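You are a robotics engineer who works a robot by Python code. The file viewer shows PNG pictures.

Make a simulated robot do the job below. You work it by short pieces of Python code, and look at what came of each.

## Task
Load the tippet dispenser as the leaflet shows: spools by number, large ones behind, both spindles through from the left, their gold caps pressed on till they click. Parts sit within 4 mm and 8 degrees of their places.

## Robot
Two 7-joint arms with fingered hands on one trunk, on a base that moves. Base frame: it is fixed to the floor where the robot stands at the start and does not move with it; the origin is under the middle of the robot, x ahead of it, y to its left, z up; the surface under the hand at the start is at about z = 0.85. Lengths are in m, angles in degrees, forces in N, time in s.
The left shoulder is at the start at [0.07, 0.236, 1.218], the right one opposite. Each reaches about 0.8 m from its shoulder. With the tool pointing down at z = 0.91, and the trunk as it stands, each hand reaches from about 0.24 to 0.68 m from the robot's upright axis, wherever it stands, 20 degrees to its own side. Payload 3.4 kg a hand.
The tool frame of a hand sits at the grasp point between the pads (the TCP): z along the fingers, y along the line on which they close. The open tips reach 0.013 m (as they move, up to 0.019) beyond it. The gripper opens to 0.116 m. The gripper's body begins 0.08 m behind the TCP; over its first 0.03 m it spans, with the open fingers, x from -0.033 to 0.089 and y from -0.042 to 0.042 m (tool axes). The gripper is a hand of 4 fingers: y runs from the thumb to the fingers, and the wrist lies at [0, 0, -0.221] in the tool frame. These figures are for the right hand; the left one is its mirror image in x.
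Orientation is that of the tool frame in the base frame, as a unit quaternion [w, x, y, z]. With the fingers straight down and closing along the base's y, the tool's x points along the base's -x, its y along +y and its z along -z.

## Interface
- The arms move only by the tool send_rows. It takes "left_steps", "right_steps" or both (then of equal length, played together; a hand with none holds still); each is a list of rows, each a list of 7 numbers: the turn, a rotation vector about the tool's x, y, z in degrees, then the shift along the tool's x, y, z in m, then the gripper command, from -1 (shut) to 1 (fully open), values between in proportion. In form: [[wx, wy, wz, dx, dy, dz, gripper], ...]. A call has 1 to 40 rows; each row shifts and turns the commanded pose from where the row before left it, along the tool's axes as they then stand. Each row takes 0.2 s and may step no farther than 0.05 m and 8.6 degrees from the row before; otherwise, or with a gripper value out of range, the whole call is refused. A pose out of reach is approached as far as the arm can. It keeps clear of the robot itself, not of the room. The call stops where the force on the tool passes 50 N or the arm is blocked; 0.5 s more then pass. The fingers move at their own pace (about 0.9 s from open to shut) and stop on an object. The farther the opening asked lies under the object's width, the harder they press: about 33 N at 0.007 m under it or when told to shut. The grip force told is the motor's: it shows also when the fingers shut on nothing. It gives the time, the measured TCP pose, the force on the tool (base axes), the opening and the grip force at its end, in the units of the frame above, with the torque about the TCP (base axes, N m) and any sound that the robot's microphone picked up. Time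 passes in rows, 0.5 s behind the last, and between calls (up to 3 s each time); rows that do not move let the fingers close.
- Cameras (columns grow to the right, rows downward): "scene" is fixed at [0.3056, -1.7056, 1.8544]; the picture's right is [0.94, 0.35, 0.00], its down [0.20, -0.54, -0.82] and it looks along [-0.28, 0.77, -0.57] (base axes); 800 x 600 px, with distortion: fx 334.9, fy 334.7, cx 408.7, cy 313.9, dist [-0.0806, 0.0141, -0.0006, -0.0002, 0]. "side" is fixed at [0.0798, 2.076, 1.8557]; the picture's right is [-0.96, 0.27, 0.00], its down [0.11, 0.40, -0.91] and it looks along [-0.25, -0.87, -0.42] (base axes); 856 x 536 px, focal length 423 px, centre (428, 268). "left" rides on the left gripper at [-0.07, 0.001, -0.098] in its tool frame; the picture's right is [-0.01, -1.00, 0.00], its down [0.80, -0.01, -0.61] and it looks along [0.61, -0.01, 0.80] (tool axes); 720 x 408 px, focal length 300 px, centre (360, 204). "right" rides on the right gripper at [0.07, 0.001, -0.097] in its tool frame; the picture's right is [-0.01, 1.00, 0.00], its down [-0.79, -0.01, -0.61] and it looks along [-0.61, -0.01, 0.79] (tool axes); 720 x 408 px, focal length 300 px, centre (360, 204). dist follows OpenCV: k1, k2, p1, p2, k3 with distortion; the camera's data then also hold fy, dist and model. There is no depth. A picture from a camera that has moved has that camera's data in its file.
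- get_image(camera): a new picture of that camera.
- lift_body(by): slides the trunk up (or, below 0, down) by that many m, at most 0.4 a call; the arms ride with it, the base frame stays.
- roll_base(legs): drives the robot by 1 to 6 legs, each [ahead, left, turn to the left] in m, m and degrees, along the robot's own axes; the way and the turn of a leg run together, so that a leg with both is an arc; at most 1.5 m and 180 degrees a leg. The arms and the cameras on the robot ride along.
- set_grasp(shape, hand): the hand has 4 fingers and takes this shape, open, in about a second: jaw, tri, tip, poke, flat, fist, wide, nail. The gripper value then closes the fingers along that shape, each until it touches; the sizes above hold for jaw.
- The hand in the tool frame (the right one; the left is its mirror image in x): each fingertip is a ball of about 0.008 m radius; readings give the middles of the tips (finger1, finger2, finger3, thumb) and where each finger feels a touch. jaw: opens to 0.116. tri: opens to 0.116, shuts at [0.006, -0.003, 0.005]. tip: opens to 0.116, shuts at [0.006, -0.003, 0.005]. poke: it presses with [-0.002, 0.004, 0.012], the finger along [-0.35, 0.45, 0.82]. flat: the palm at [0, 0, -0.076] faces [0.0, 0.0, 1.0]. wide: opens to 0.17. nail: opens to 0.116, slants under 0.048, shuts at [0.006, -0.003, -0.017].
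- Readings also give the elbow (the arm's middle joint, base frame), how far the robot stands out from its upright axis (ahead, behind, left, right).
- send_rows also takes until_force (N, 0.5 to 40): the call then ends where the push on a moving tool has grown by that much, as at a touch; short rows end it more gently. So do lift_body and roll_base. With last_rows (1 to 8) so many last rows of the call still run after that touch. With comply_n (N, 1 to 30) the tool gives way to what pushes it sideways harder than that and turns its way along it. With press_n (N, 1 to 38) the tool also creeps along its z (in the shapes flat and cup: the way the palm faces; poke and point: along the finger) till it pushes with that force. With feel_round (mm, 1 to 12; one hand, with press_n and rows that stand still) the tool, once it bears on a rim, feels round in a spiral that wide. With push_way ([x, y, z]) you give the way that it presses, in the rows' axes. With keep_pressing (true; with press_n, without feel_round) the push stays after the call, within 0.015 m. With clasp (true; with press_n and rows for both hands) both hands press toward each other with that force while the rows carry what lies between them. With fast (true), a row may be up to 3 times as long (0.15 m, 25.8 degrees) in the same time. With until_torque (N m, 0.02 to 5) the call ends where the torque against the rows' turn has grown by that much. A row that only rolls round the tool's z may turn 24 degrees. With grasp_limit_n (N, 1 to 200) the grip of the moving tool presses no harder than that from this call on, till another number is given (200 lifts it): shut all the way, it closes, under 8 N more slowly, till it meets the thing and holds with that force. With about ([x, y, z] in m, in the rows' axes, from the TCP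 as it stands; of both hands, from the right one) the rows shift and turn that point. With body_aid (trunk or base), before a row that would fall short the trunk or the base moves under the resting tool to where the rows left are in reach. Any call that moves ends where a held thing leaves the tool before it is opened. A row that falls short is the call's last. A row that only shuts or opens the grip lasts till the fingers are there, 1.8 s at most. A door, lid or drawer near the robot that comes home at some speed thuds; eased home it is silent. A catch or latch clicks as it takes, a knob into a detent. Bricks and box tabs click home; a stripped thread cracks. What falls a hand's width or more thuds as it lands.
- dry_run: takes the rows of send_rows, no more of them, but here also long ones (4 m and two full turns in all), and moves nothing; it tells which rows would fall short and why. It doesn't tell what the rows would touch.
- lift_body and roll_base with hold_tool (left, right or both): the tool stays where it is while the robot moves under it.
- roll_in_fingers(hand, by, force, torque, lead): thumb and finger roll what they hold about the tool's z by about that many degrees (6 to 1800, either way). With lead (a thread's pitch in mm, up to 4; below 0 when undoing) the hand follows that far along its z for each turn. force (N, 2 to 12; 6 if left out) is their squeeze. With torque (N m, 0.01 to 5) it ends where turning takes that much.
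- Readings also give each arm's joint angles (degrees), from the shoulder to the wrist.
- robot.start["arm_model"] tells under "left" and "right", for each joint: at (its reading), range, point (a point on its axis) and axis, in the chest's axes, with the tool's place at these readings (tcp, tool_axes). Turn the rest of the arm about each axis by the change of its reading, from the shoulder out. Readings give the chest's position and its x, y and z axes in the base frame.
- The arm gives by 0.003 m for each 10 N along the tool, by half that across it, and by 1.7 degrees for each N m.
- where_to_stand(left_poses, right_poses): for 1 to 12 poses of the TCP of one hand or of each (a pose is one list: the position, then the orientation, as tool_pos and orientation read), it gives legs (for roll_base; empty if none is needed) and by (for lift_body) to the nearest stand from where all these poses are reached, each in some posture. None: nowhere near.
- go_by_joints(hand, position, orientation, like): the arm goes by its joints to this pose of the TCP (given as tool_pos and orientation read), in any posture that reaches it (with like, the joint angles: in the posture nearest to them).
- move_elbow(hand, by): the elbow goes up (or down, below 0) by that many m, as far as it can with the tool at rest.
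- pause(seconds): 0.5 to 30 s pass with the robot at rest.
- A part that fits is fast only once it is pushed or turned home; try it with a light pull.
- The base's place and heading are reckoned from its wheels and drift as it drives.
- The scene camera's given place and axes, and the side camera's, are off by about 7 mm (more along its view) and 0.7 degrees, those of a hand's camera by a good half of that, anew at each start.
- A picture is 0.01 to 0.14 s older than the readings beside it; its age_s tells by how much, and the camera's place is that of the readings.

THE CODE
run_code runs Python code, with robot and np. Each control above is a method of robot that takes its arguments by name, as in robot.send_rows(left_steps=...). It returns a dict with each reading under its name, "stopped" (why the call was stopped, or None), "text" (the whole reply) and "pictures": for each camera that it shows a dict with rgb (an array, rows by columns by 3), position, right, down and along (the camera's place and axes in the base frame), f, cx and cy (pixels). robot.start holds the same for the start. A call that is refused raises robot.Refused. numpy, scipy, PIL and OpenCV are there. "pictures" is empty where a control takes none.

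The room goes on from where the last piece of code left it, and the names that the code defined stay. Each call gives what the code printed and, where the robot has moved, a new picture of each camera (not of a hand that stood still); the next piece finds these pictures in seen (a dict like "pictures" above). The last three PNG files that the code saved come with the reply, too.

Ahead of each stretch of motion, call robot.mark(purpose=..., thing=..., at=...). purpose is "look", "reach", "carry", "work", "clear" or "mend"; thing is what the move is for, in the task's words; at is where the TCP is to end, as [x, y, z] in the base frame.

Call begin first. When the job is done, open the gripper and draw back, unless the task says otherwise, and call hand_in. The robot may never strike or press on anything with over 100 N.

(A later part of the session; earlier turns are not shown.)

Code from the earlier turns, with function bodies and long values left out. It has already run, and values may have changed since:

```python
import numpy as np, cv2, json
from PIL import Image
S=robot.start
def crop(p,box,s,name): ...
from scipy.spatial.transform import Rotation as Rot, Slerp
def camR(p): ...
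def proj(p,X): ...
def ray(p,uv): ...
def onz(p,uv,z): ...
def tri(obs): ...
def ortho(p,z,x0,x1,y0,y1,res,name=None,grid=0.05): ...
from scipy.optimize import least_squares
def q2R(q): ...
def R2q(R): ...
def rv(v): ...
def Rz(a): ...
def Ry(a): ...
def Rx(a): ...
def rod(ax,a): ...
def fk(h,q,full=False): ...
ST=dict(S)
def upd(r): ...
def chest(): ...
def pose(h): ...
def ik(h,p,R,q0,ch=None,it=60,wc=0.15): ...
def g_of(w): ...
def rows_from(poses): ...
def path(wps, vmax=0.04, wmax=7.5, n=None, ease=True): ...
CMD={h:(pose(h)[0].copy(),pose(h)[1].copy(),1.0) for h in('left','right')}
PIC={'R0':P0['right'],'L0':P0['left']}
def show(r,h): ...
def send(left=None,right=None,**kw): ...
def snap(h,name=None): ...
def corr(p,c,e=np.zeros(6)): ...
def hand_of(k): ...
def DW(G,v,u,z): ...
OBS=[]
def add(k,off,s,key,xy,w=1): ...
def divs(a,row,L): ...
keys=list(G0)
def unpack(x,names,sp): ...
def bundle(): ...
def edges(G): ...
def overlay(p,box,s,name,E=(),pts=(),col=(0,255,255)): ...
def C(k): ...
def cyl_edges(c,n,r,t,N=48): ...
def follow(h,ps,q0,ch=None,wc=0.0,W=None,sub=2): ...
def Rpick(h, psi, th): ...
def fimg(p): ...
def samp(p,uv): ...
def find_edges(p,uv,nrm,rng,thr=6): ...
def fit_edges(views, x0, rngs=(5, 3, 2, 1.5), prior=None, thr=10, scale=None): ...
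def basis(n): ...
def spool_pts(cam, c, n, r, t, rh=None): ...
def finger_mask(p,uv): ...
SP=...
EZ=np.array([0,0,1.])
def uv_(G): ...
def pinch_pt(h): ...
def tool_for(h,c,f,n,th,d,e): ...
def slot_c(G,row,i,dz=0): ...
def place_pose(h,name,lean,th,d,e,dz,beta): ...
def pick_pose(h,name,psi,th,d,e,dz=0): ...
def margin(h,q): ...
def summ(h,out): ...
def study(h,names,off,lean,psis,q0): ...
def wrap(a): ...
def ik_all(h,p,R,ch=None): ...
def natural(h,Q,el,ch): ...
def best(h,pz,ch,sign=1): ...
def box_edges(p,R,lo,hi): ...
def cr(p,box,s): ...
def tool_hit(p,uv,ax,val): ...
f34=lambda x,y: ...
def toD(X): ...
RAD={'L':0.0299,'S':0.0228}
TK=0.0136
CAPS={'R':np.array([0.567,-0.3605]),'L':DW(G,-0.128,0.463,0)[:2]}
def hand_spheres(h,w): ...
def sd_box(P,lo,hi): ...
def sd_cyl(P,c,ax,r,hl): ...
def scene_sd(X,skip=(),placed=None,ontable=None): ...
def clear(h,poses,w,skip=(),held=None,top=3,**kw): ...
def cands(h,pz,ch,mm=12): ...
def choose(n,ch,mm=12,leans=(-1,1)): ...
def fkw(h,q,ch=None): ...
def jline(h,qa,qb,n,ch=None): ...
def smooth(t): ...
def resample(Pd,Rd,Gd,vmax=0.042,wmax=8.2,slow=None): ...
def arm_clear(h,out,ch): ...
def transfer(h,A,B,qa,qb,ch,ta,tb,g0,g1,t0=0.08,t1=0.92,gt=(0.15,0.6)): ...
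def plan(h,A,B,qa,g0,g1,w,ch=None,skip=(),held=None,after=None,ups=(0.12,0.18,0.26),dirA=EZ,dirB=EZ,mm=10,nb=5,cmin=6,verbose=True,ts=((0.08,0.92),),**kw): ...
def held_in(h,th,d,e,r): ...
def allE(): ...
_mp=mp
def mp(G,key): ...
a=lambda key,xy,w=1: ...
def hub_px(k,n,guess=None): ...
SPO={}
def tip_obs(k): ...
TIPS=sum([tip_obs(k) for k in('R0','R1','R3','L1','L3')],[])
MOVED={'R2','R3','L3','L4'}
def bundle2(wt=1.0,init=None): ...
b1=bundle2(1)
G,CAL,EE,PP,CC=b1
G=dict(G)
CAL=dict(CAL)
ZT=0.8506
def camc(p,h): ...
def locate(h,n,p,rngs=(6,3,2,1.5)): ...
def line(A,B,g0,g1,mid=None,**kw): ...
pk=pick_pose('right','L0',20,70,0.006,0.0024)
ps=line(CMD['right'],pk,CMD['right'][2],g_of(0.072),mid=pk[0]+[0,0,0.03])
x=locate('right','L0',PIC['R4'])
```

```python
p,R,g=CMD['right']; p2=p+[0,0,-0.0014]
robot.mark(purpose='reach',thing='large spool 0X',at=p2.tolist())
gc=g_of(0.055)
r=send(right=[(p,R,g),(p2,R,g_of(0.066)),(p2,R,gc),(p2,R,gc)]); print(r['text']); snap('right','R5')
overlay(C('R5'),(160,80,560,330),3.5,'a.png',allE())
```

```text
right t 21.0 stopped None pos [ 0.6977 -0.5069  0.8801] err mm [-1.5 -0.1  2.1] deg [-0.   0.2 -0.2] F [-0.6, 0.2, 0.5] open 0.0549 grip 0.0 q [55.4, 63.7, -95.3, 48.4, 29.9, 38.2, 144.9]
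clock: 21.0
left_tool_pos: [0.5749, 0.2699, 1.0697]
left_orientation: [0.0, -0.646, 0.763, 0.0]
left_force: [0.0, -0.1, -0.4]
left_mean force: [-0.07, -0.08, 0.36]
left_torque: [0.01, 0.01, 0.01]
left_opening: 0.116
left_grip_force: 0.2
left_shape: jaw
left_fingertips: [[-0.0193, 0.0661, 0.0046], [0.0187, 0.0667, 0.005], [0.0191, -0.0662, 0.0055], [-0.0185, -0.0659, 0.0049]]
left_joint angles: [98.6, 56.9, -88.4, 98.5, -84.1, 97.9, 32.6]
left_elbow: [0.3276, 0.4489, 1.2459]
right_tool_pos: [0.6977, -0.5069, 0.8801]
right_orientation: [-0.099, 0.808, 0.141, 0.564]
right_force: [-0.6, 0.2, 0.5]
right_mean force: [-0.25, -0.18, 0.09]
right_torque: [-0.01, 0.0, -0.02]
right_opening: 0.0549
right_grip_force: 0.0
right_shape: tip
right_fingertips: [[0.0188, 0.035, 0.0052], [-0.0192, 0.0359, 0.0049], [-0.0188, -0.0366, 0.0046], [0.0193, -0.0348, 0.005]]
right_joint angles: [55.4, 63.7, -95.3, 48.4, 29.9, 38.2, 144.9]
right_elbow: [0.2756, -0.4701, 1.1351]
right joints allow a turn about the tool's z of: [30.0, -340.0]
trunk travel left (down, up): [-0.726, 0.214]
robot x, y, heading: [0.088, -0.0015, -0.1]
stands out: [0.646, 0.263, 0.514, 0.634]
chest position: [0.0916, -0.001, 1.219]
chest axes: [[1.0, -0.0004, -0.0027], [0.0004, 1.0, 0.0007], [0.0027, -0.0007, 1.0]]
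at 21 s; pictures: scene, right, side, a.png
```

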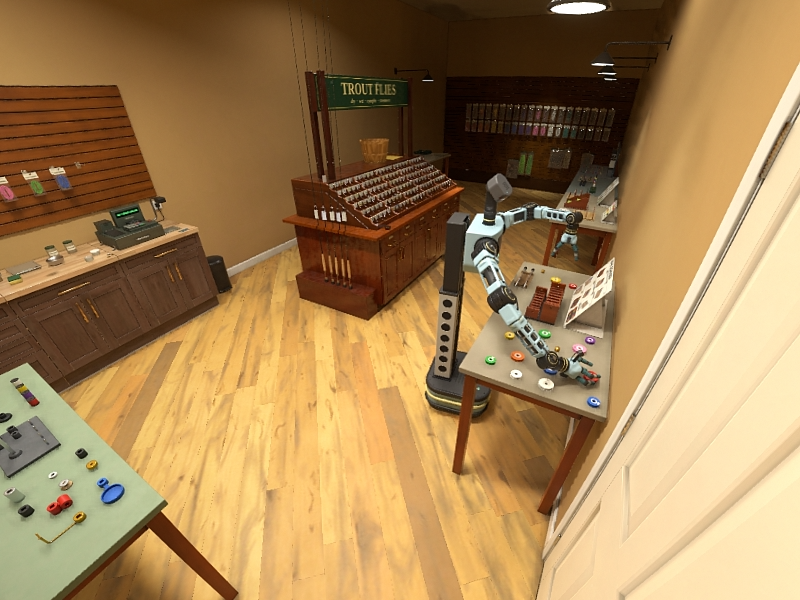

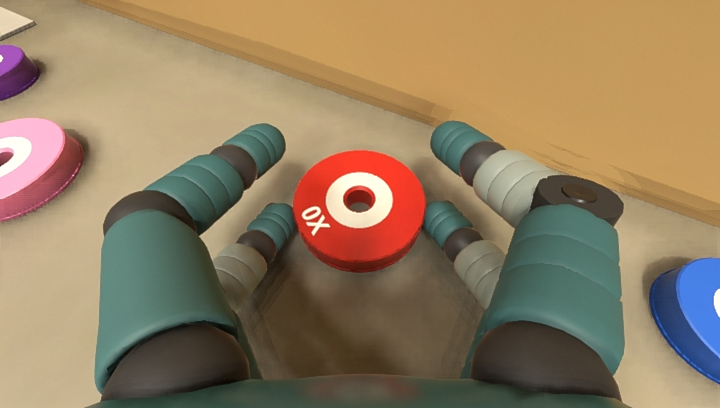

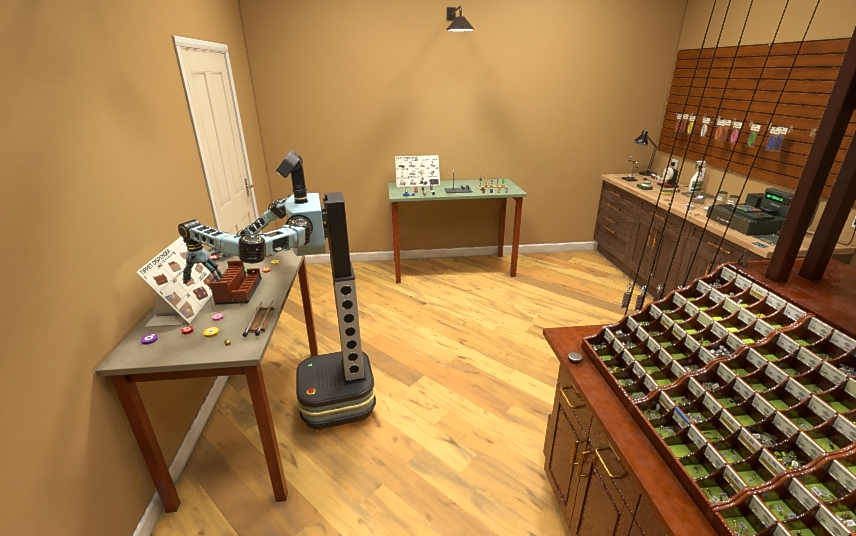

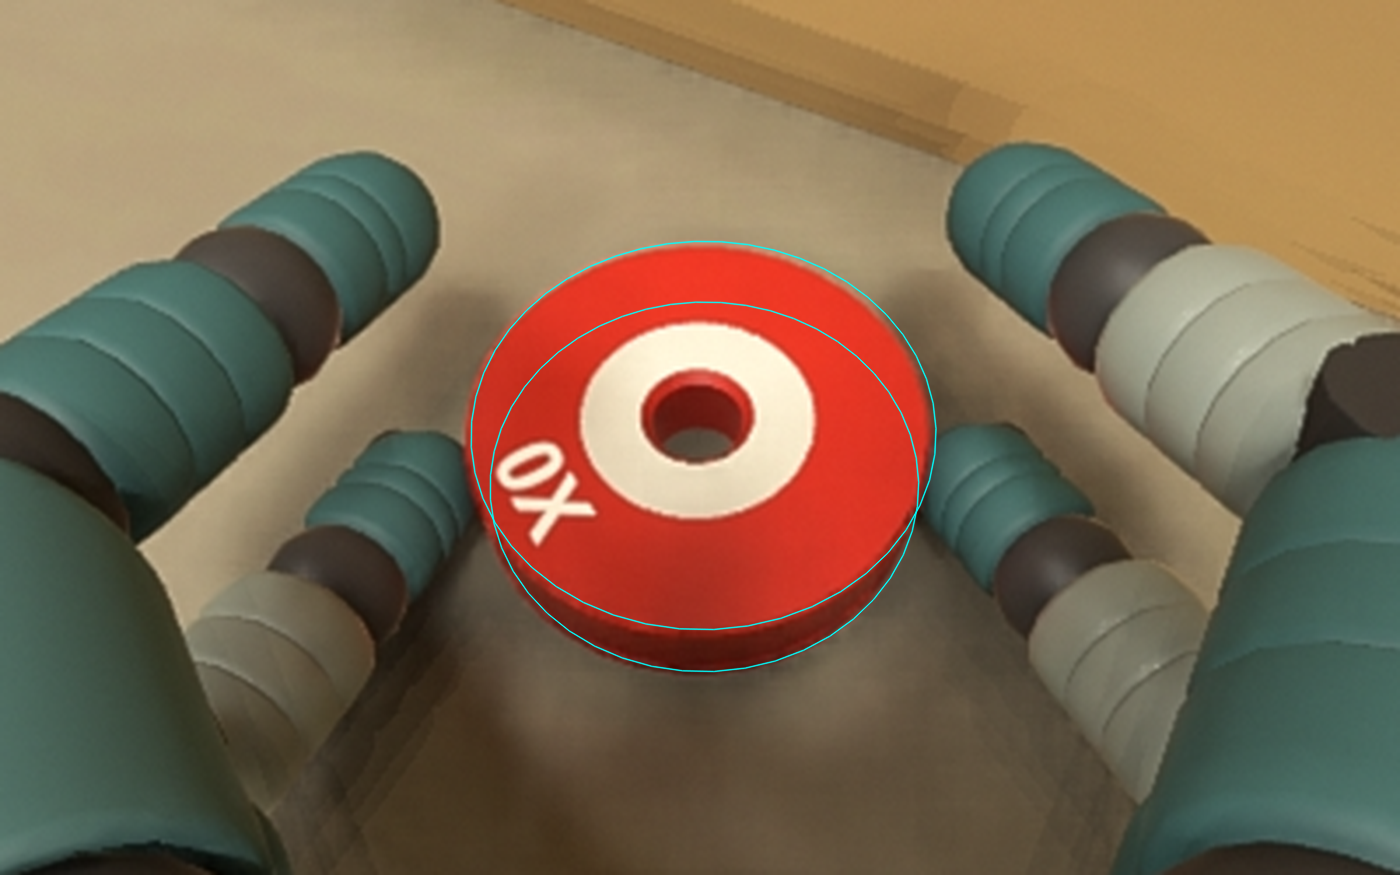

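```python
def tool_from_cam(p,h):
    ref=PIC['R0'] if h=='right' else PIC['L0']; t0,R0_=ref['tool']; Rc0=camR(ref).T; Rc=camR(p).T
    R=Rc@Rc0.T@R0_; U_,_,Vt=np.linalg.svd(R); R=U_@Vt
    return p['position']-R@(R0_.T@(ref['position']-t0)),R
for k in('R1','R2','R3','R4','R5'): print(k,PIC[k]['tool'][0],tool_from_cam(PIC[k],'right')[0],PIC[k]['age_s'])
p=snap('right'); print(tool_from_cam(p,'right')[0],CMD['right'][0])
def fit_spool(cam,n,c,nv,rngs=(4,2.5,1.5,1.5),free=True,pr=0.004):
    r0=RAD[n[0]]; a,b=basis(nv)
    def un(x):
        m=nv+a*x[3]+b*x[4]; return x[:3],m/np.linalg.norm(m)
    def v(x):
        cc,m=un(x); P,Tn,ok=spool_pts(cam,cc,m,r0,TK,x[5]); ok[72:144]=False
        if n[1]=='7': ok[144:]=False
        return cam,P,Tn,ok
    x,e,N,_=fit_edges([v],[*c,0,0,r0*0.51],rngs=rngs,prior=lambda y:np.r_[(y[:3]-c)/pr*0.3,y[3:5]/0.1*0.3,(y[5]-r0*0.51)/0.001])
    return (*un(x),x[5],e,N)
for k in('R3','R4','R5'): print(k,fit_spool(camc(PIC[k],'right'),'L0',np.array([*SP['L0'],ZT+TK/2]),EZ))
```

```text
R1 [ 0.4294 -0.4194  1.11  ] [ 0.4271 -0.419   1.111 ] 0.035
R2 [ 0.5154 -0.4197  1.111 ] [ 0.5148 -0.4172  1.111 ] 0.032
R3 [ 0.6854 -0.5131  0.938 ] [ 0.6847 -0.5144  0.9396] 0.022
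R4 [ 0.7004 -0.5061  0.8801] [ 0.6995 -0.5067  0.881 ] 0.052
R5 [ 0.6977 -0.5069  0.8801] [ 0.6975 -0.5073  0.8794] 0.028
[ 0.6975 -0.5073  0.8794] [ 0.6992 -0.5068  0.878 ]
R3 (array([ 0.7026, -0.5056,  0.8572]), array([0.0174, 0.0027, 0.9998]), np.float64(0.015306579702300906), 0.13720569369482455, 144)
R4 (array([ 0.7033, -0.5052,  0.8569]), array([0.0112, 0.0053, 0.9999]), np.float64(0.01528694242717367), 0.1276514873641322, 143)
R5 (array([ 0.7028, -0.5047,  0.8568]), array([0.0121, 0.003 , 0.9999]), np.float64(0.015275173755275805), 0.15933276349141146, 143)
at 21 s; pictures: none, as the robot has not moved
```

```python
p,R,g=CMD['right']; gc=g_of(0.050)
r=send(right=[(p,R,g),(p,R,gc)]); print([l for l in r['text'].split('\n') if l.startswith('right')]); snap('right','R6')
def inhand(h,n,p,guess):
    cam=camc(p,h); t,R=tool_from_cam(p,h); c,nv,rh,e,N=fit_spool(cam,n,t+R@guess[0],R@guess[1]); cl,nl=R.T@(c-t),R.T@nv
    th=np.degrees(np.arctan2(abs(nl[0]),-nl[2])); f=np.array([0,0,1.])-nl*nl[2]; f/=np.linalg.norm(f); o=cl-pinch_pt(h)
    print('in hand: th %.1f side %.1f d %.1f e %.1f y %.1f fit %.2f/%d'%(th,np.degrees(nl[1]),o@f*1e3,-o@nl*1e3,o[1]*1e3,e,N))
    return cl,nl,RAD[n[0]]
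H=inhand('right','L0',PIC['R5'],held_in('right',70,0.008,0.003,0.03)); H=inhand('right','L0',PIC['R6'],H)
crop(PIC['R6'],(160,80,560,330),3.5,'a.png')
```

```text
right t 22.0 stopped None pos [ 0.6976 -0.5069  0.8801] err mm [-1.6 -0.1  2.1] deg [-0.   0.2 -0.2] F [-0.8, -0.4, 0.9] open 0.0511 grip 0.1 q [55.4, 63.8, -95.3, 48.4, 29.9, 38.2, 144.9]
   > right_touch: [-, [-0.0179, 0.0277, 0.0064], [-0.0181, -0.0278, 0.0075], -]
['right_tool_pos: [0.6976, -0.5069, 0.8801]', 'right_orientation: [-0.099, 0.808, 0.141, 0.564]', 'right_force: [-0.8, -0.4, 0.9]', 'right_mean force: [-0.01, -0.04, -0.34]', 'right_torque: [0.01, 0.03, 0.04]', 'right_opening: 0.0511', 'right_grip_force: 0.1', 'right_shape: tip', 'right_fingertips: [[0.0191, 0.0316, 0.0046], [-0.0187, 0.0345, 0.0048], [-0.019, -0.0348, 0.0046], [0.0189, -0.0333, 0.0041]]', 'right_touch: [-, [-0.0179, 0.0277, 0.0064], [-0.0181, -0.0278, 0.0075], -]', 'right_joint angles: [55.4, 63.8, -95.3, 48.4, 29.9, 38.2, 144.9]', 'right_elbow: [0.2756, -0.4701, 1.1351]', "right joints allow a turn about the tool's z of: [30.0, -340.0]"]
in hand: th 70.6 side -0.1 d 7.8 e 3.0 y -0.6 fit 0.16/143
in hand: th 70.6 side -0.1 d 8.4 e 2.9 y -0.6 fit 0.17/141
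at 22 s; pictures: scene, right, side, a.png
```

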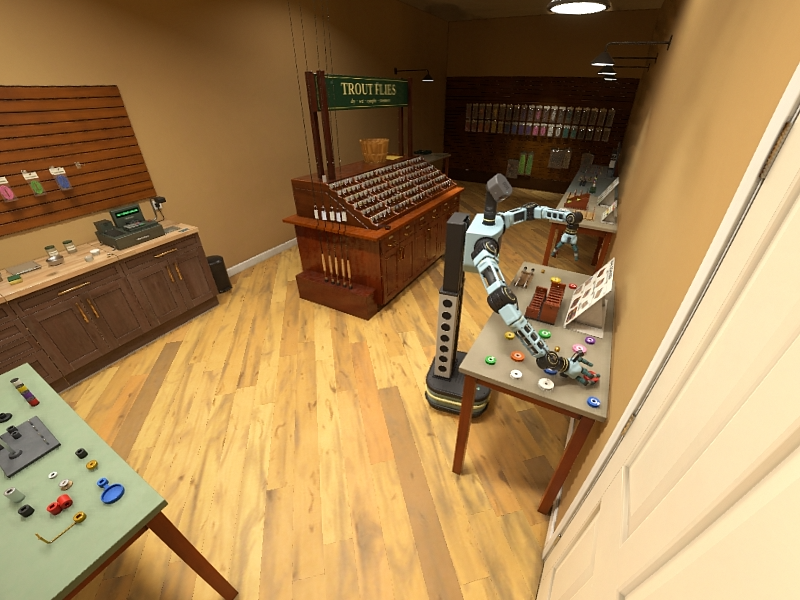

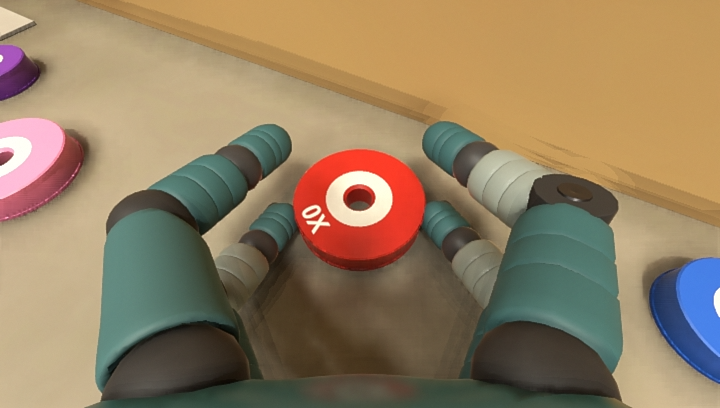

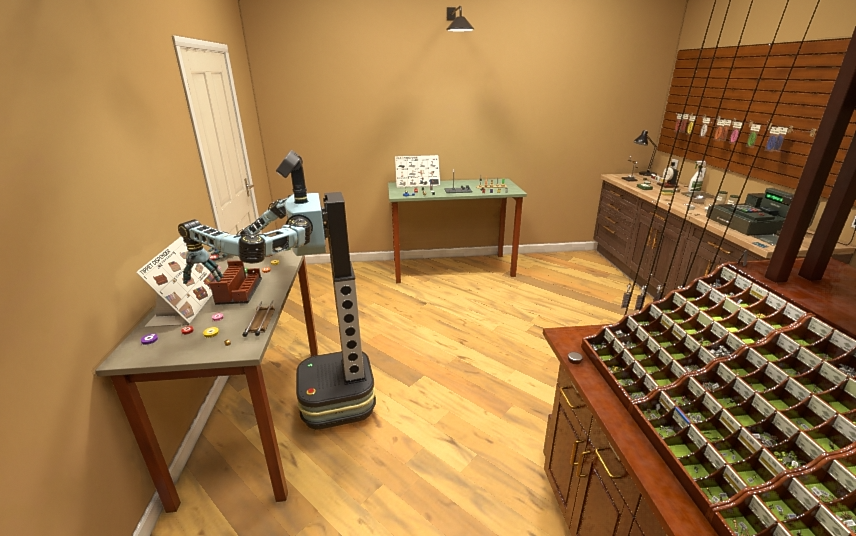

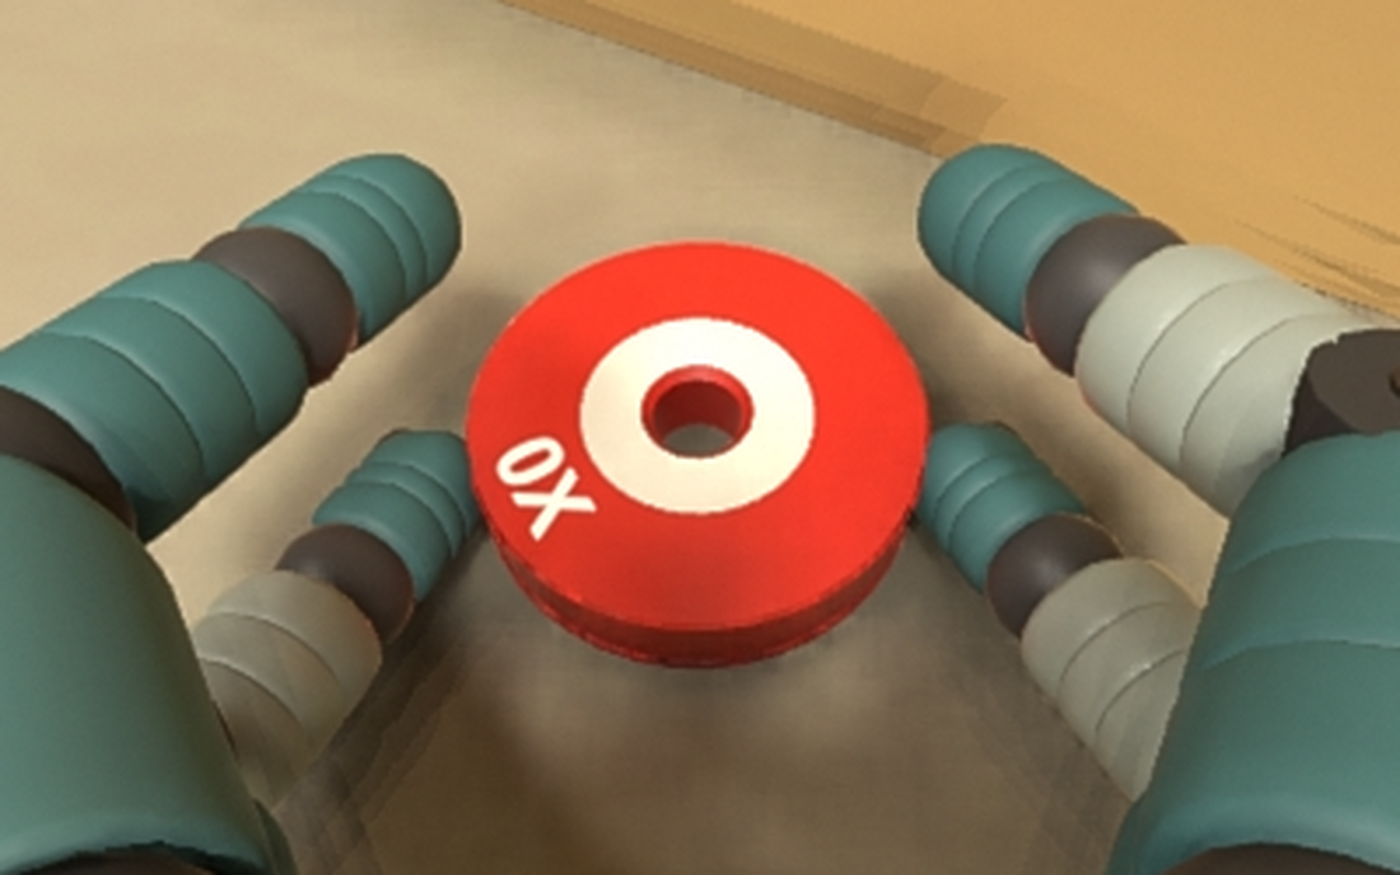

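```python
def tool_from_held(H,c,f,n):
    cl,nl,_=H; fl=np.array([0,0,1.])-nl*nl[2]; fl/=np.linalg.norm(fl)
    R=np.stack([f,n,np.cross(f,n)],1)@np.stack([fl,nl,np.cross(fl,nl)],1).T
    return c-R@cl,R
def place_held(H,name,lean,dz,beta=0,dv=0,du=0):
    U,V=uv_(G); b=np.radians(beta)
    return tool_from_held(H,slot_c(G,name[0],int(name[1]),dz)+V*dv+U*du,-EZ*np.cos(b)+V*np.sin(b),U*lean)
B=place_held(H,'L0',-1,0.028); B2=place_held(H,'L0',-1,0.006); g=CMD['right'][2]
rr=plan('right',CMD['right'],B,ST['right_joint angles'],g,g,0.052,skip=('L0',),held=H,after=B2)
ps=rr[0]['ps']; print(robot.dry_run(right_steps=rows_from(ps))['text']); print(np.array([p[0] for p in ps[:5]]))
robot.mark(purpose='carry',thing='large spool 0X',at=B2[0].tolist())
r=send(right=ps[:4]); print(ST.get('right_touch')); H1=inhand('right','L0',snap('right','R7'),H)
```

```text
n 32 m 26 j7 dq 8 (-2.3, 'table') (32.6, 'leaflet') up 0.12 [  97   17 -102   92  -81   60   82]
   n 32 m 26 j7 dq 8 (-2.3, 'table') (31.7, 'leaflet') up 0.12 [  97   17 -102   92  -81   60   82]
every row is in reach
right fingertips at the last pose, as now bent (base frame): [[0.518, 0.051, 0.975], [0.521, 0.087, 0.987], [0.59, 0.075, 0.987], [0.582, 0.04, 0.975]]
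[[ 0.6992 -0.5068  0.878 ]
 [ 0.6986 -0.5044  0.8915]
 [ 0.6955 -0.4923  0.9117]
 [ 0.6904 -0.4725  0.9302]
 [ 0.6849 -0.4513  0.9446]]
right t 23.2 stopped None pos [ 0.6885 -0.4726  0.9302] err mm [-1.9 -0.1 -0. ] deg [-0.  -0.  -0.4] F [1.2, -0.4, -0.2] open 0.0509 grip 0.1 q [62.9, 72.8, -96.7, 63.8, 20.1, 36.0, 145.6]
   > right_touch: [-, [-0.0179, 0.0281, 0.0066], [-0.0181, -0.0278, 0.0056], -]
[None, [-0.0179, 0.0281, 0.0066], [-0.0181, -0.0278, 0.0056], None]
in hand: th 74.0 side 0.1 d 8.9 e 3.6 y -0.5 fit 0.13/142
at 23 s; pictures: scene, right, side
```

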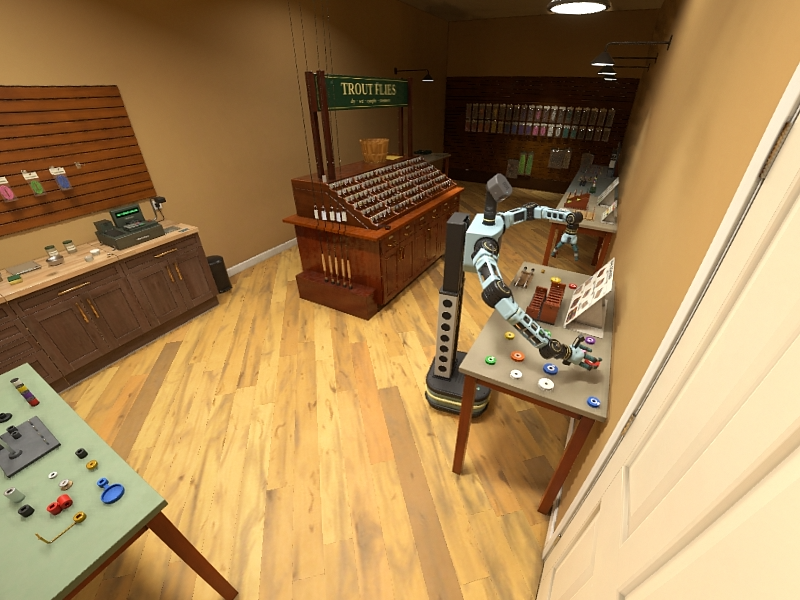

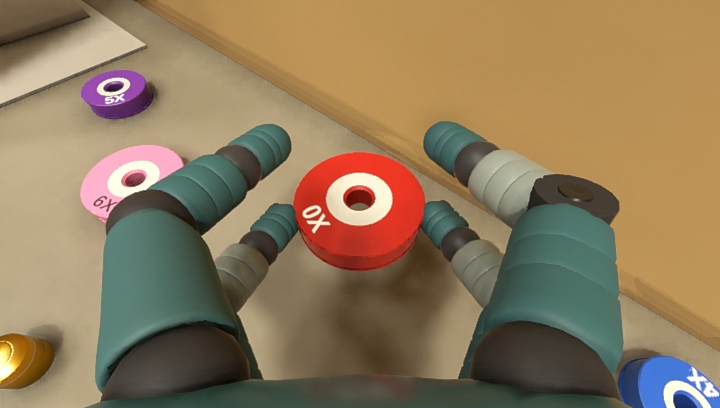

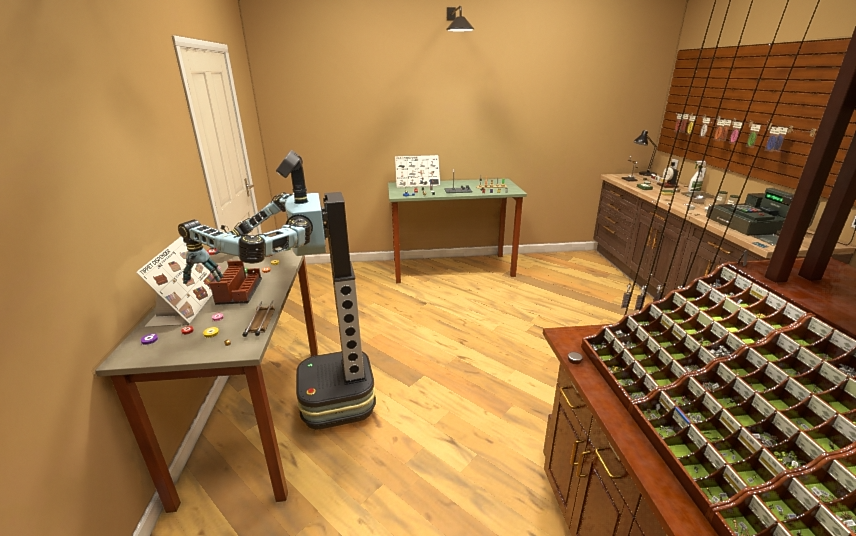

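```python
H=inhand('right','L0',snap('right'),H1)
B=place_held(H,'L0',-1,0.028); 
ea=Rot.from_matrix(B[1]@ps[-1][1].T).as_rotvec(); dp=B[0]-ps[-1][0]; rest=ps[3:]; n=len(rest)-1
rest=[(p+dp*i/n,Rot.from_rotvec(ea*i/n).as_matrix()@R,g) for i,(p,R,g) in enumerate(rest)]
print(max(np.linalg.norm(r_[:3]) for r_ in rows_from(rest)),clear('right',rest,0.052,('L0',),H))
r=send(right=rest); snap('right','R8'); snap('left','L5'); H=inhand('right','L0',PIC['R8'],H)
def heldE(h,p,H):
    t,R=tool_from_cam(p,h); return cyl_edges(t+R@H[0],R@H[1],H[2],TK)
overlay(C('R8'),(160,20,560,330),3.5,'a.png',edges(G)+heldE('right',PIC['R8'],H))
overlay(C('L5'),(240,160,500,400),4,'b.png',edges(G)+heldE('right',PIC['R8'],H))
```

```text
in hand: th 73.9 side 0.1 d 8.9 e 3.6 y -0.5 fit 0.13/143
8.106910390691256 [(8.0, 'rear'), (8.5, 'endR'), (30.5, 'leaflet')]
right t 30.3 stopped None pos [0.5527 0.0621 0.9875] err mm [-0.   1.4  0.4] deg [ 0.1 -0.  -0.1] F [0.0, -0.3, 0.2] open 0.0503 grip 0.1 q [99.8, 15.0, -104.2, 90.7, -78.5, 62.3, 82.6]
   > right_touch: [-, [-0.0184, 0.0279, 0.0065], [-0.0176, -0.0279, 0.0057], -]
in hand: th 73.0 side 0.1 d 9.5 e 3.0 y -0.5 fit 0.14/140
at 30 s; pictures: scene, right, side, a.png, b.png
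```

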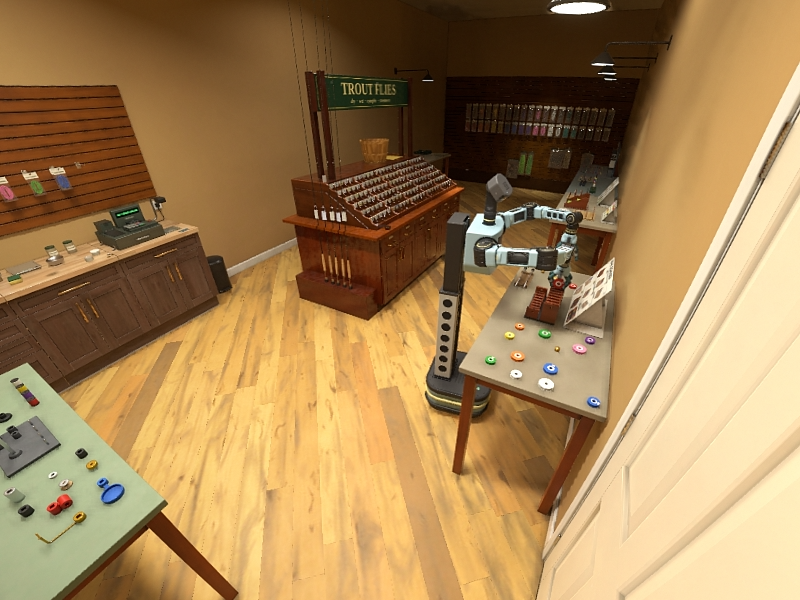

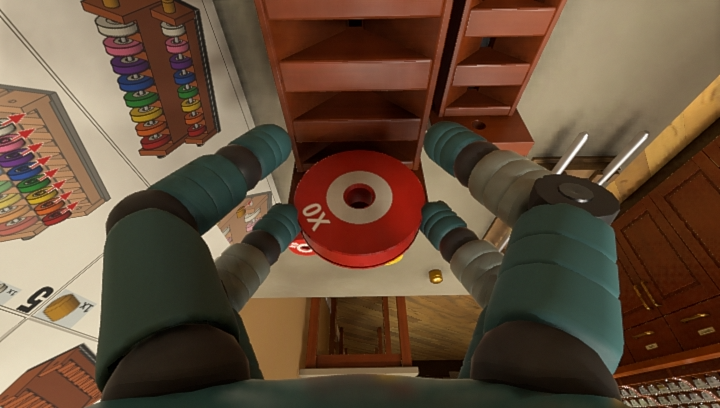

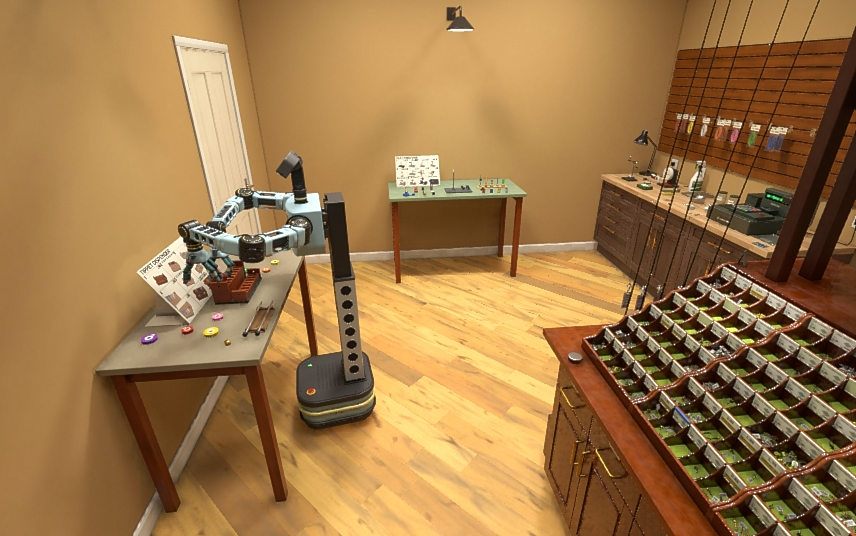

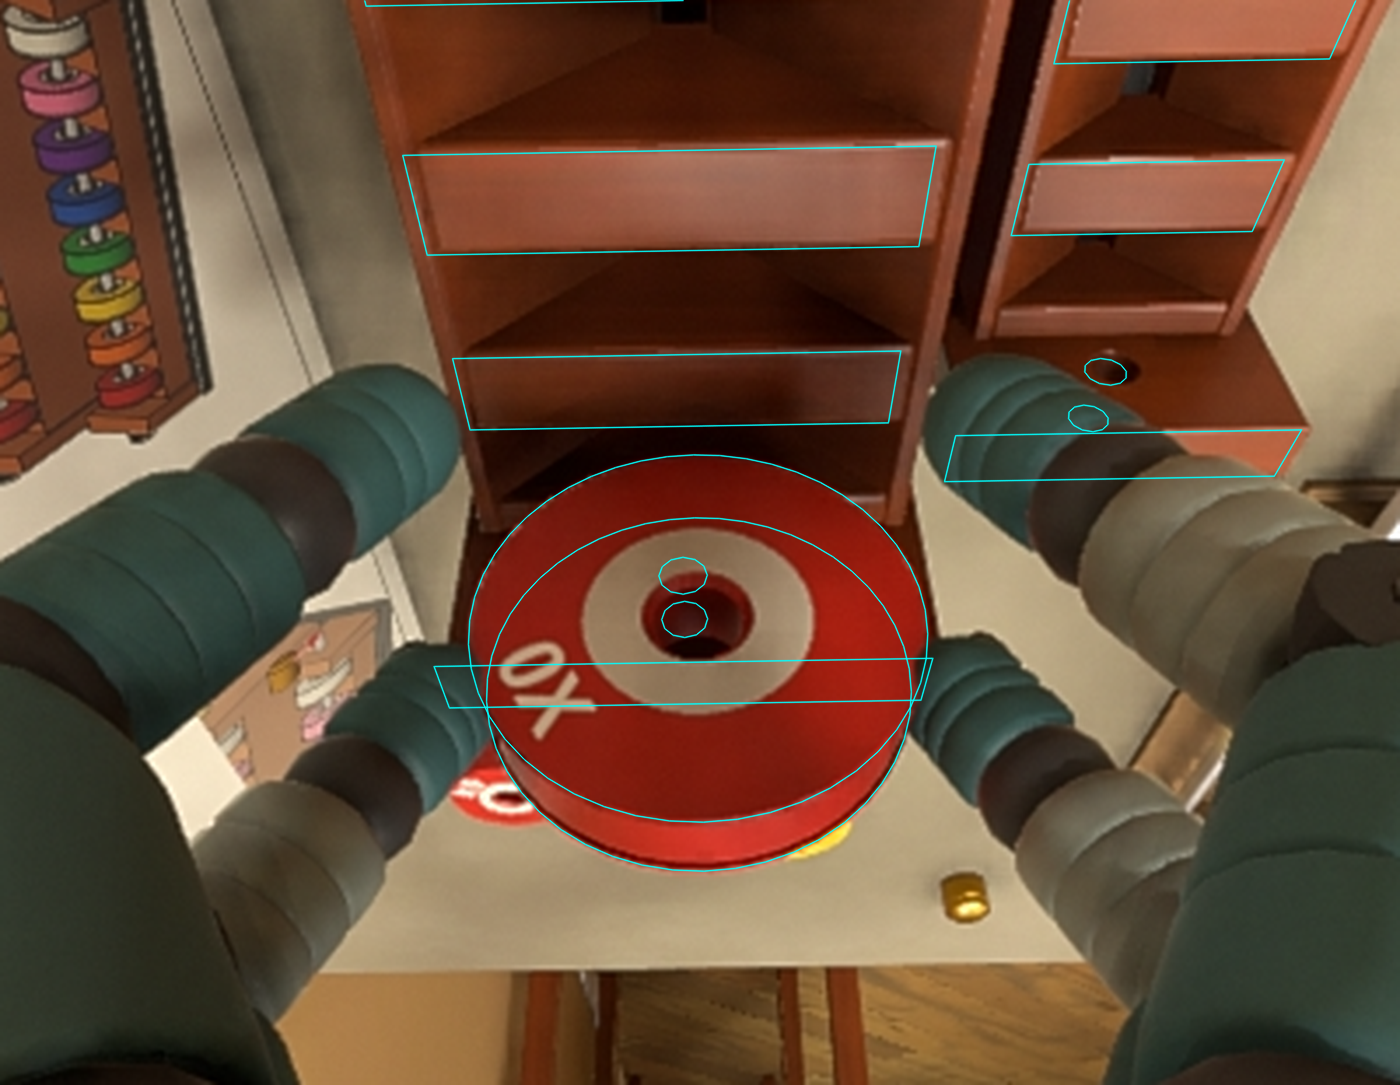

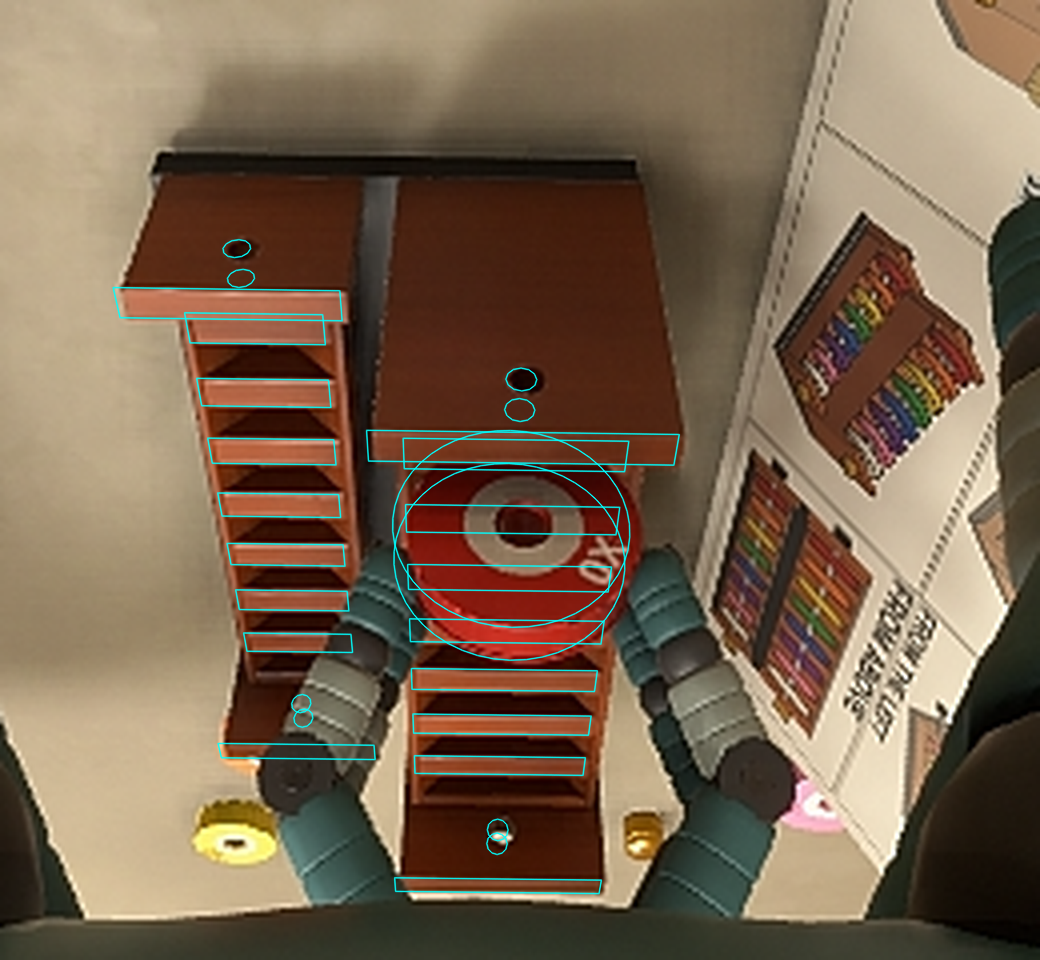

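```python
LIP=0.0028
def disp_pts(G):
    U,V=uv_(G); P=[];T=[]
    for row in 'RF':
        v0=0 if row=='R' else G['vF']; hd=G['hd'+row]
        for i in range(0,9):
            for lr in(1,-1):
                u=(4-i)*G['pitch']+lr*G['dw']/2
                if abs(u)>G['Li']: continue
                vs=np.linspace(-hd+0.004,hd-0.004,9); P.append(DW(G,v0+vs,u,G['zd'+row])); T.append(np.tile(V,(9,1)))
        for fb in(1,-1):
            us=np.linspace(-0.116,0.116,50); P.append(DW(G,v0+fb*(hd+LIP),us,G['zd'+row])); T.append(np.tile(U,(50,1)))
        for s in(1,-1):
            for L in('Li','Lo'):
                vs=np.linspace(-G['hw'+row]+0.003,G['hw'+row]-0.003,11); P.append(DW(G,v0+vs,s*G[L],G['zw'+row])); T.append(np.tile(V,(11,1)))
            for fb in(1,-1):
                us=s*np.linspace(G['Li']+0.002,G['Lo']-0.002,4); P.append(DW(G,v0+fb*G['hw'+row],us,G['zw'+row])); T.append(np.tile(U,(4,1)))
    return np.vstack(P),np.vstack(T)
def visible(cam,P,hands=(),extra=()):
    o=cam['position']; d=P-o; L=np.linalg.norm(d,axis=1); d=d/L[:,None]; ok=(d@cam['along'])>0.3
    sph=[]
    for h,t,R,w in hands:
        hs=hand_spheres(h,w); X=t+hs[:,:3]@R.T; keep=np.linalg.norm(X-o,axis=1)>hs[:,3]+0.004; sph.append(np.c_[X,hs[:,3]+0.0025][keep])
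    for c,n,r_ in extra:
        a,b=basis(n); 
        for rr_,k in((r_-0.005,28),(r_-0.014,16),(0.004,5)):
            t=np.linspace(0,2*np.pi,k,endpoint=False); sph.append(np.c_[c+rr_*(np.outer(np.cos(t),a)+np.outer(np.sin(t),b)),np.full(k,0.0095)])
    if sph:
        s=np.vstack(sph); rel=s[:,:3]-o; al=d@rel.T; pe=np.sqrt(np.maximum((rel**2).sum(1)[None]-al**2,0))
        ok&=~((pe<s[:,3][None])&(al>0)&(al<L[:,None]+0.004)).any(1)
    ts=np.arange(0.005,0.16,0.003); X=P[:,None]-d[:,None]*ts[None,:,None]; sd=scene_sd(X,ontable=())
    for k,v in sd.items():
        if k in('rear','front','endR','endF'): ok&=~((v<np.where(ts>0.015,0.001,-0.0003))&(ts[None]<L[:,None])).any(1)
        elif k[0]=='p': ok&=~((v<0.0025)&(ts[None]<L[:,None])).any(1)
    return ok
def cam_shift(cam,x):
    q=dict(cam); q['position']=cam['position']+x[:3]; Rr=rv(x[3:6])
    for a in('right','down','along'): q[a]=Rr@cam[a]
    return q
def reg(h,p,H=None,others=(),rngs=(6,3,2,1.5),w=None):
    cam=camc(p,h); fimg(cam); t,R=tool_from_cam(p,h); P,T=disp_pts(G); w=ST[h+'_opening'] if w is None else w
    ok=visible(cam,P,[(h,t,R,w)]+list(others),[] if H is None else [(t+R@H[0],R@H[1],H[2])])
    uv=proj(cam,P); ok&=(uv[:,0]>4)&(uv[:,0]<716)&(uv[:,1]>4)&(uv[:,1]<372); P,T=P[ok],T[ok]
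    x,e,N,_=fit_edges([lambda x:(cam_shift(cam,x),P,T,np.ones(len(P),bool))],np.zeros(6),rngs=rngs,thr=7,prior=lambda y:np.r_[y[:3]/0.0015,y[3:]/0.15]*0.6,scale=np.r_[[1e-3]*3,[0.3]*3])
    c2=cam_shift(cam,x); Rr=rv(x[3:]); t2=c2['position']+Rr@(t-cam['position']); R2=Rr@R
    print('reg shift(v,u,z) mm',np.round((toD(t2)-toD(t))*1e3,1),'turn',np.round(x[3:],2),'fit %.2f/%d'%(e,N))
    return c2,t2,R2,P
def rel_slot(n,t,R,H):
    U,V=uv_(G); c=t+R@H[0]; nv=R@H[1]; nv=nv*np.sign(nv@U); o=toD(c)-toD(slot_c(G,n[0],int(n[1])))
    print('spool vs seat (v,u,z) mm',np.round(o*1e3,1),'tilt %.1f yaw %.1f'%(np.degrees(nv[2]),np.degrees(nv@V))); return o
c2,t2,R2,Pv=reg('right',PIC['R8'],H); rel_slot('L0',t2,R2,H); print('vs cmd',t2-CMD['right'][0])
overlay(c2,(200,0,560,240),4,'a.png',edges(G),Pv)
```

```text
reg shift(v,u,z) mm [ 0.3 -0.2  1.1] turn [ 0.26 -0.22 -0.01] fit 0.33/145
spool vs seat (v,u,z) mm [-2.1 -2.3 28.8] tilt -0.5 yaw 0.2
vs cmd [-0.0024 -0.0012  0.0012]
at 30 s; pictures: a.png
```

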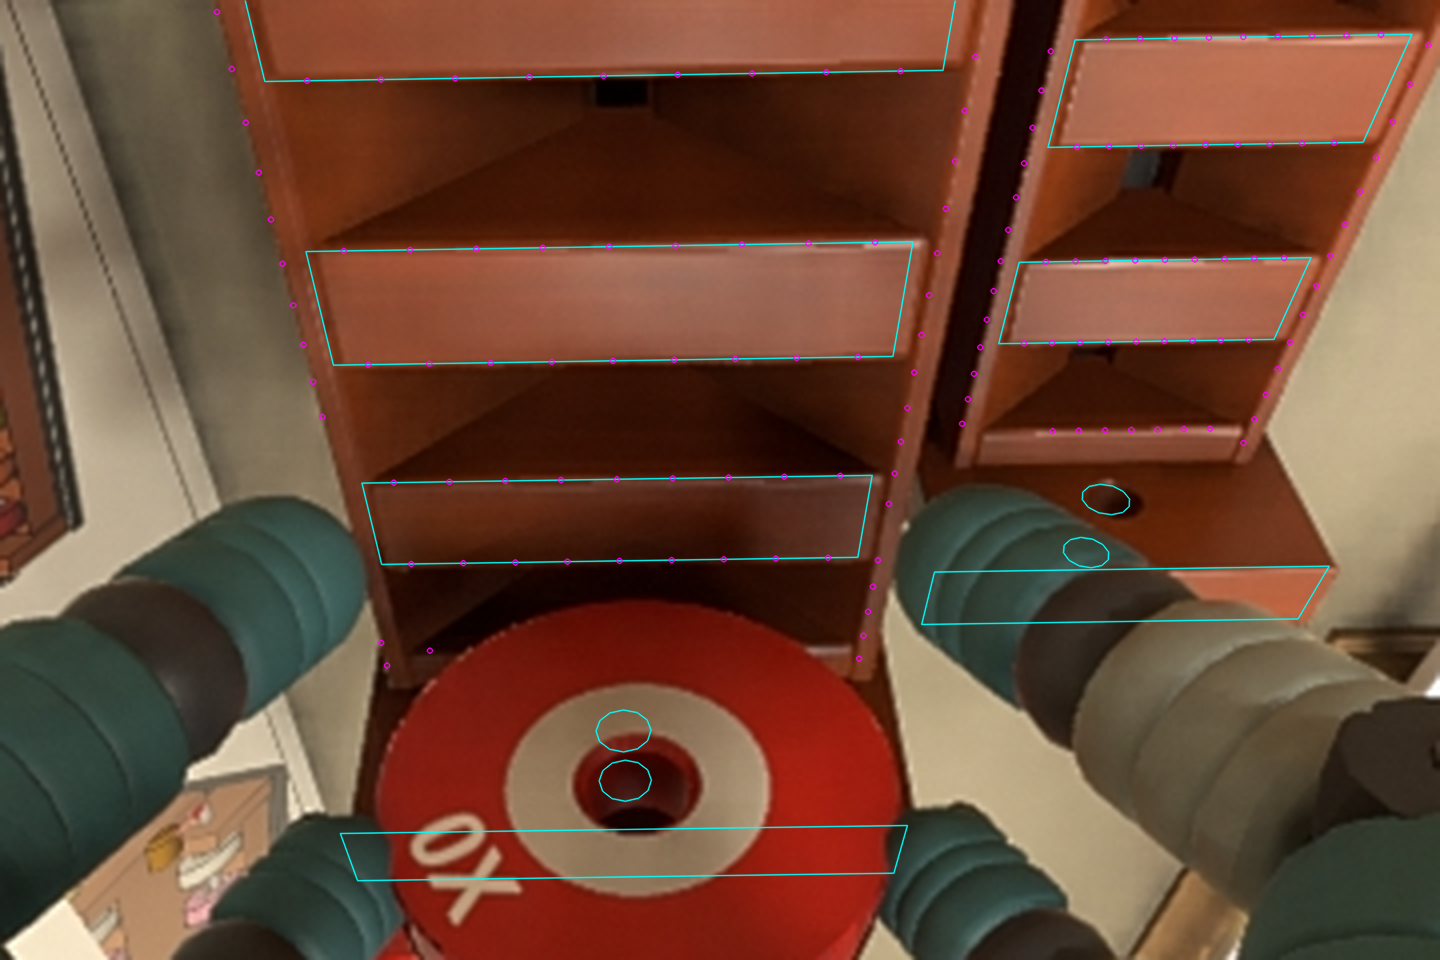

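```python
LIP=0.0033
def edge_score(cam,P,T):
    uv=proj(cam,P); t=proj(cam,P+T*1e-4)-uv; t/=np.linalg.norm(t,axis=1,keepdims=True); nr=np.stack([-t[:,1],t[:,0]],1)
    g=np.linalg.norm(samp(cam,uv+nr*0.8)-samp(cam,uv-nr*0.8),axis=1); return np.minimum(g,60).mean()
def reg(h,p,H=None,others=(),rngs=(2,1.5,1.5),w=None,span=4):
    cam=camc(p,h); fimg(cam); t,R=tool_from_cam(p,h); P,T=disp_pts(G); w=ST[h+'_opening'] if w is None else w; U,V=uv_(G)
    ok=visible(cam,P,[(h,t,R,w)]+list(others),[] if H is None else [(t+R@H[0],R@H[1],H[2])])
    uv=proj(cam,P); ok&=(uv[:,0]>8)&(uv[:,0]<712)&(uv[:,1]>8)&(uv[:,1]<368); P,T=P[ok],T[ok]
    d=np.zeros(3); gr=np.arange(-span,span+0.01,0.5)*1e-3
    for it in range(2):
        for axs in([V],[U,EZ]):
            cand=[a*V for a in gr] if len(axs)==1 else [a*U+b*EZ for a in gr for b in gr[::2]]
            d0=d-sum((d@a)*a for a in axs)
            sc=[edge_score(cam_shift(cam,np.r_[d0+c,0,0,0]),P,T)*(1-0.006*(c@c)*1e6) for c in cand]; d=d0+cand[int(np.argmax(sc))]
    x,e,N,_=fit_edges([lambda x:(cam_shift(cam,x),P,T,np.ones(len(P),bool))],np.r_[d,0,0,0],rngs=rngs,thr=7,prior=lambda y:np.r_[y[:3]/0.002,y[3:]/0.15]*0.6,scale=np.r_[[1e-3]*3,[0.3]*3])
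    c2=cam_shift(cam,x); Rr=rv(x[3:]); t2=c2['position']+Rr@(t-cam['position']); R2=Rr@R
    print('reg shift(v,u,z) mm',np.round((toD(t2)-toD(t))*1e3,1),'turn',np.round(x[3:],2),'fit %.2f/%d'%(e,N))
    return c2,t2,R2,P
c2,t2,R2,Pv=reg('right',PIC['R8'],H); rel_slot('L0',t2,R2,H); print('vs cmd',t2-CMD['right'][0])
overlay(c2,(200,0,560,240),4,'a.png',edges(G),Pv)
c3,_,_,Pv=reg('left',PIC['L5'],None,[('right',t2,R2,0.052)])
im=overlay(c3,(280,230,460,390),6,'b.png',heldE('right',PIC['R8'],H)[:0]+cyl_edges(t2+R2@H[0],R2@H[1],H[2],TK)+cyl_edges(t2+R2@H[0],R2@H[1],0.0153,TK)[48:],Pv)
```

```text
reg shift(v,u,z) mm [ 1.9  1.5 -1.5] turn [0.14 0.23 0.17] fit 0.26/137
spool vs seat (v,u,z) mm [-0.6 -0.7 26.1] tilt -0.7 yaw 0.1
vs cmd [-0.0005  0.0002 -0.0014]
reg shift(v,u,z) mm [-1.6 -1.2 -2.1] turn [-0.15 -0.05  0.01] fit 0.27/288
at 30 s; pictures: a.png, b.png
```

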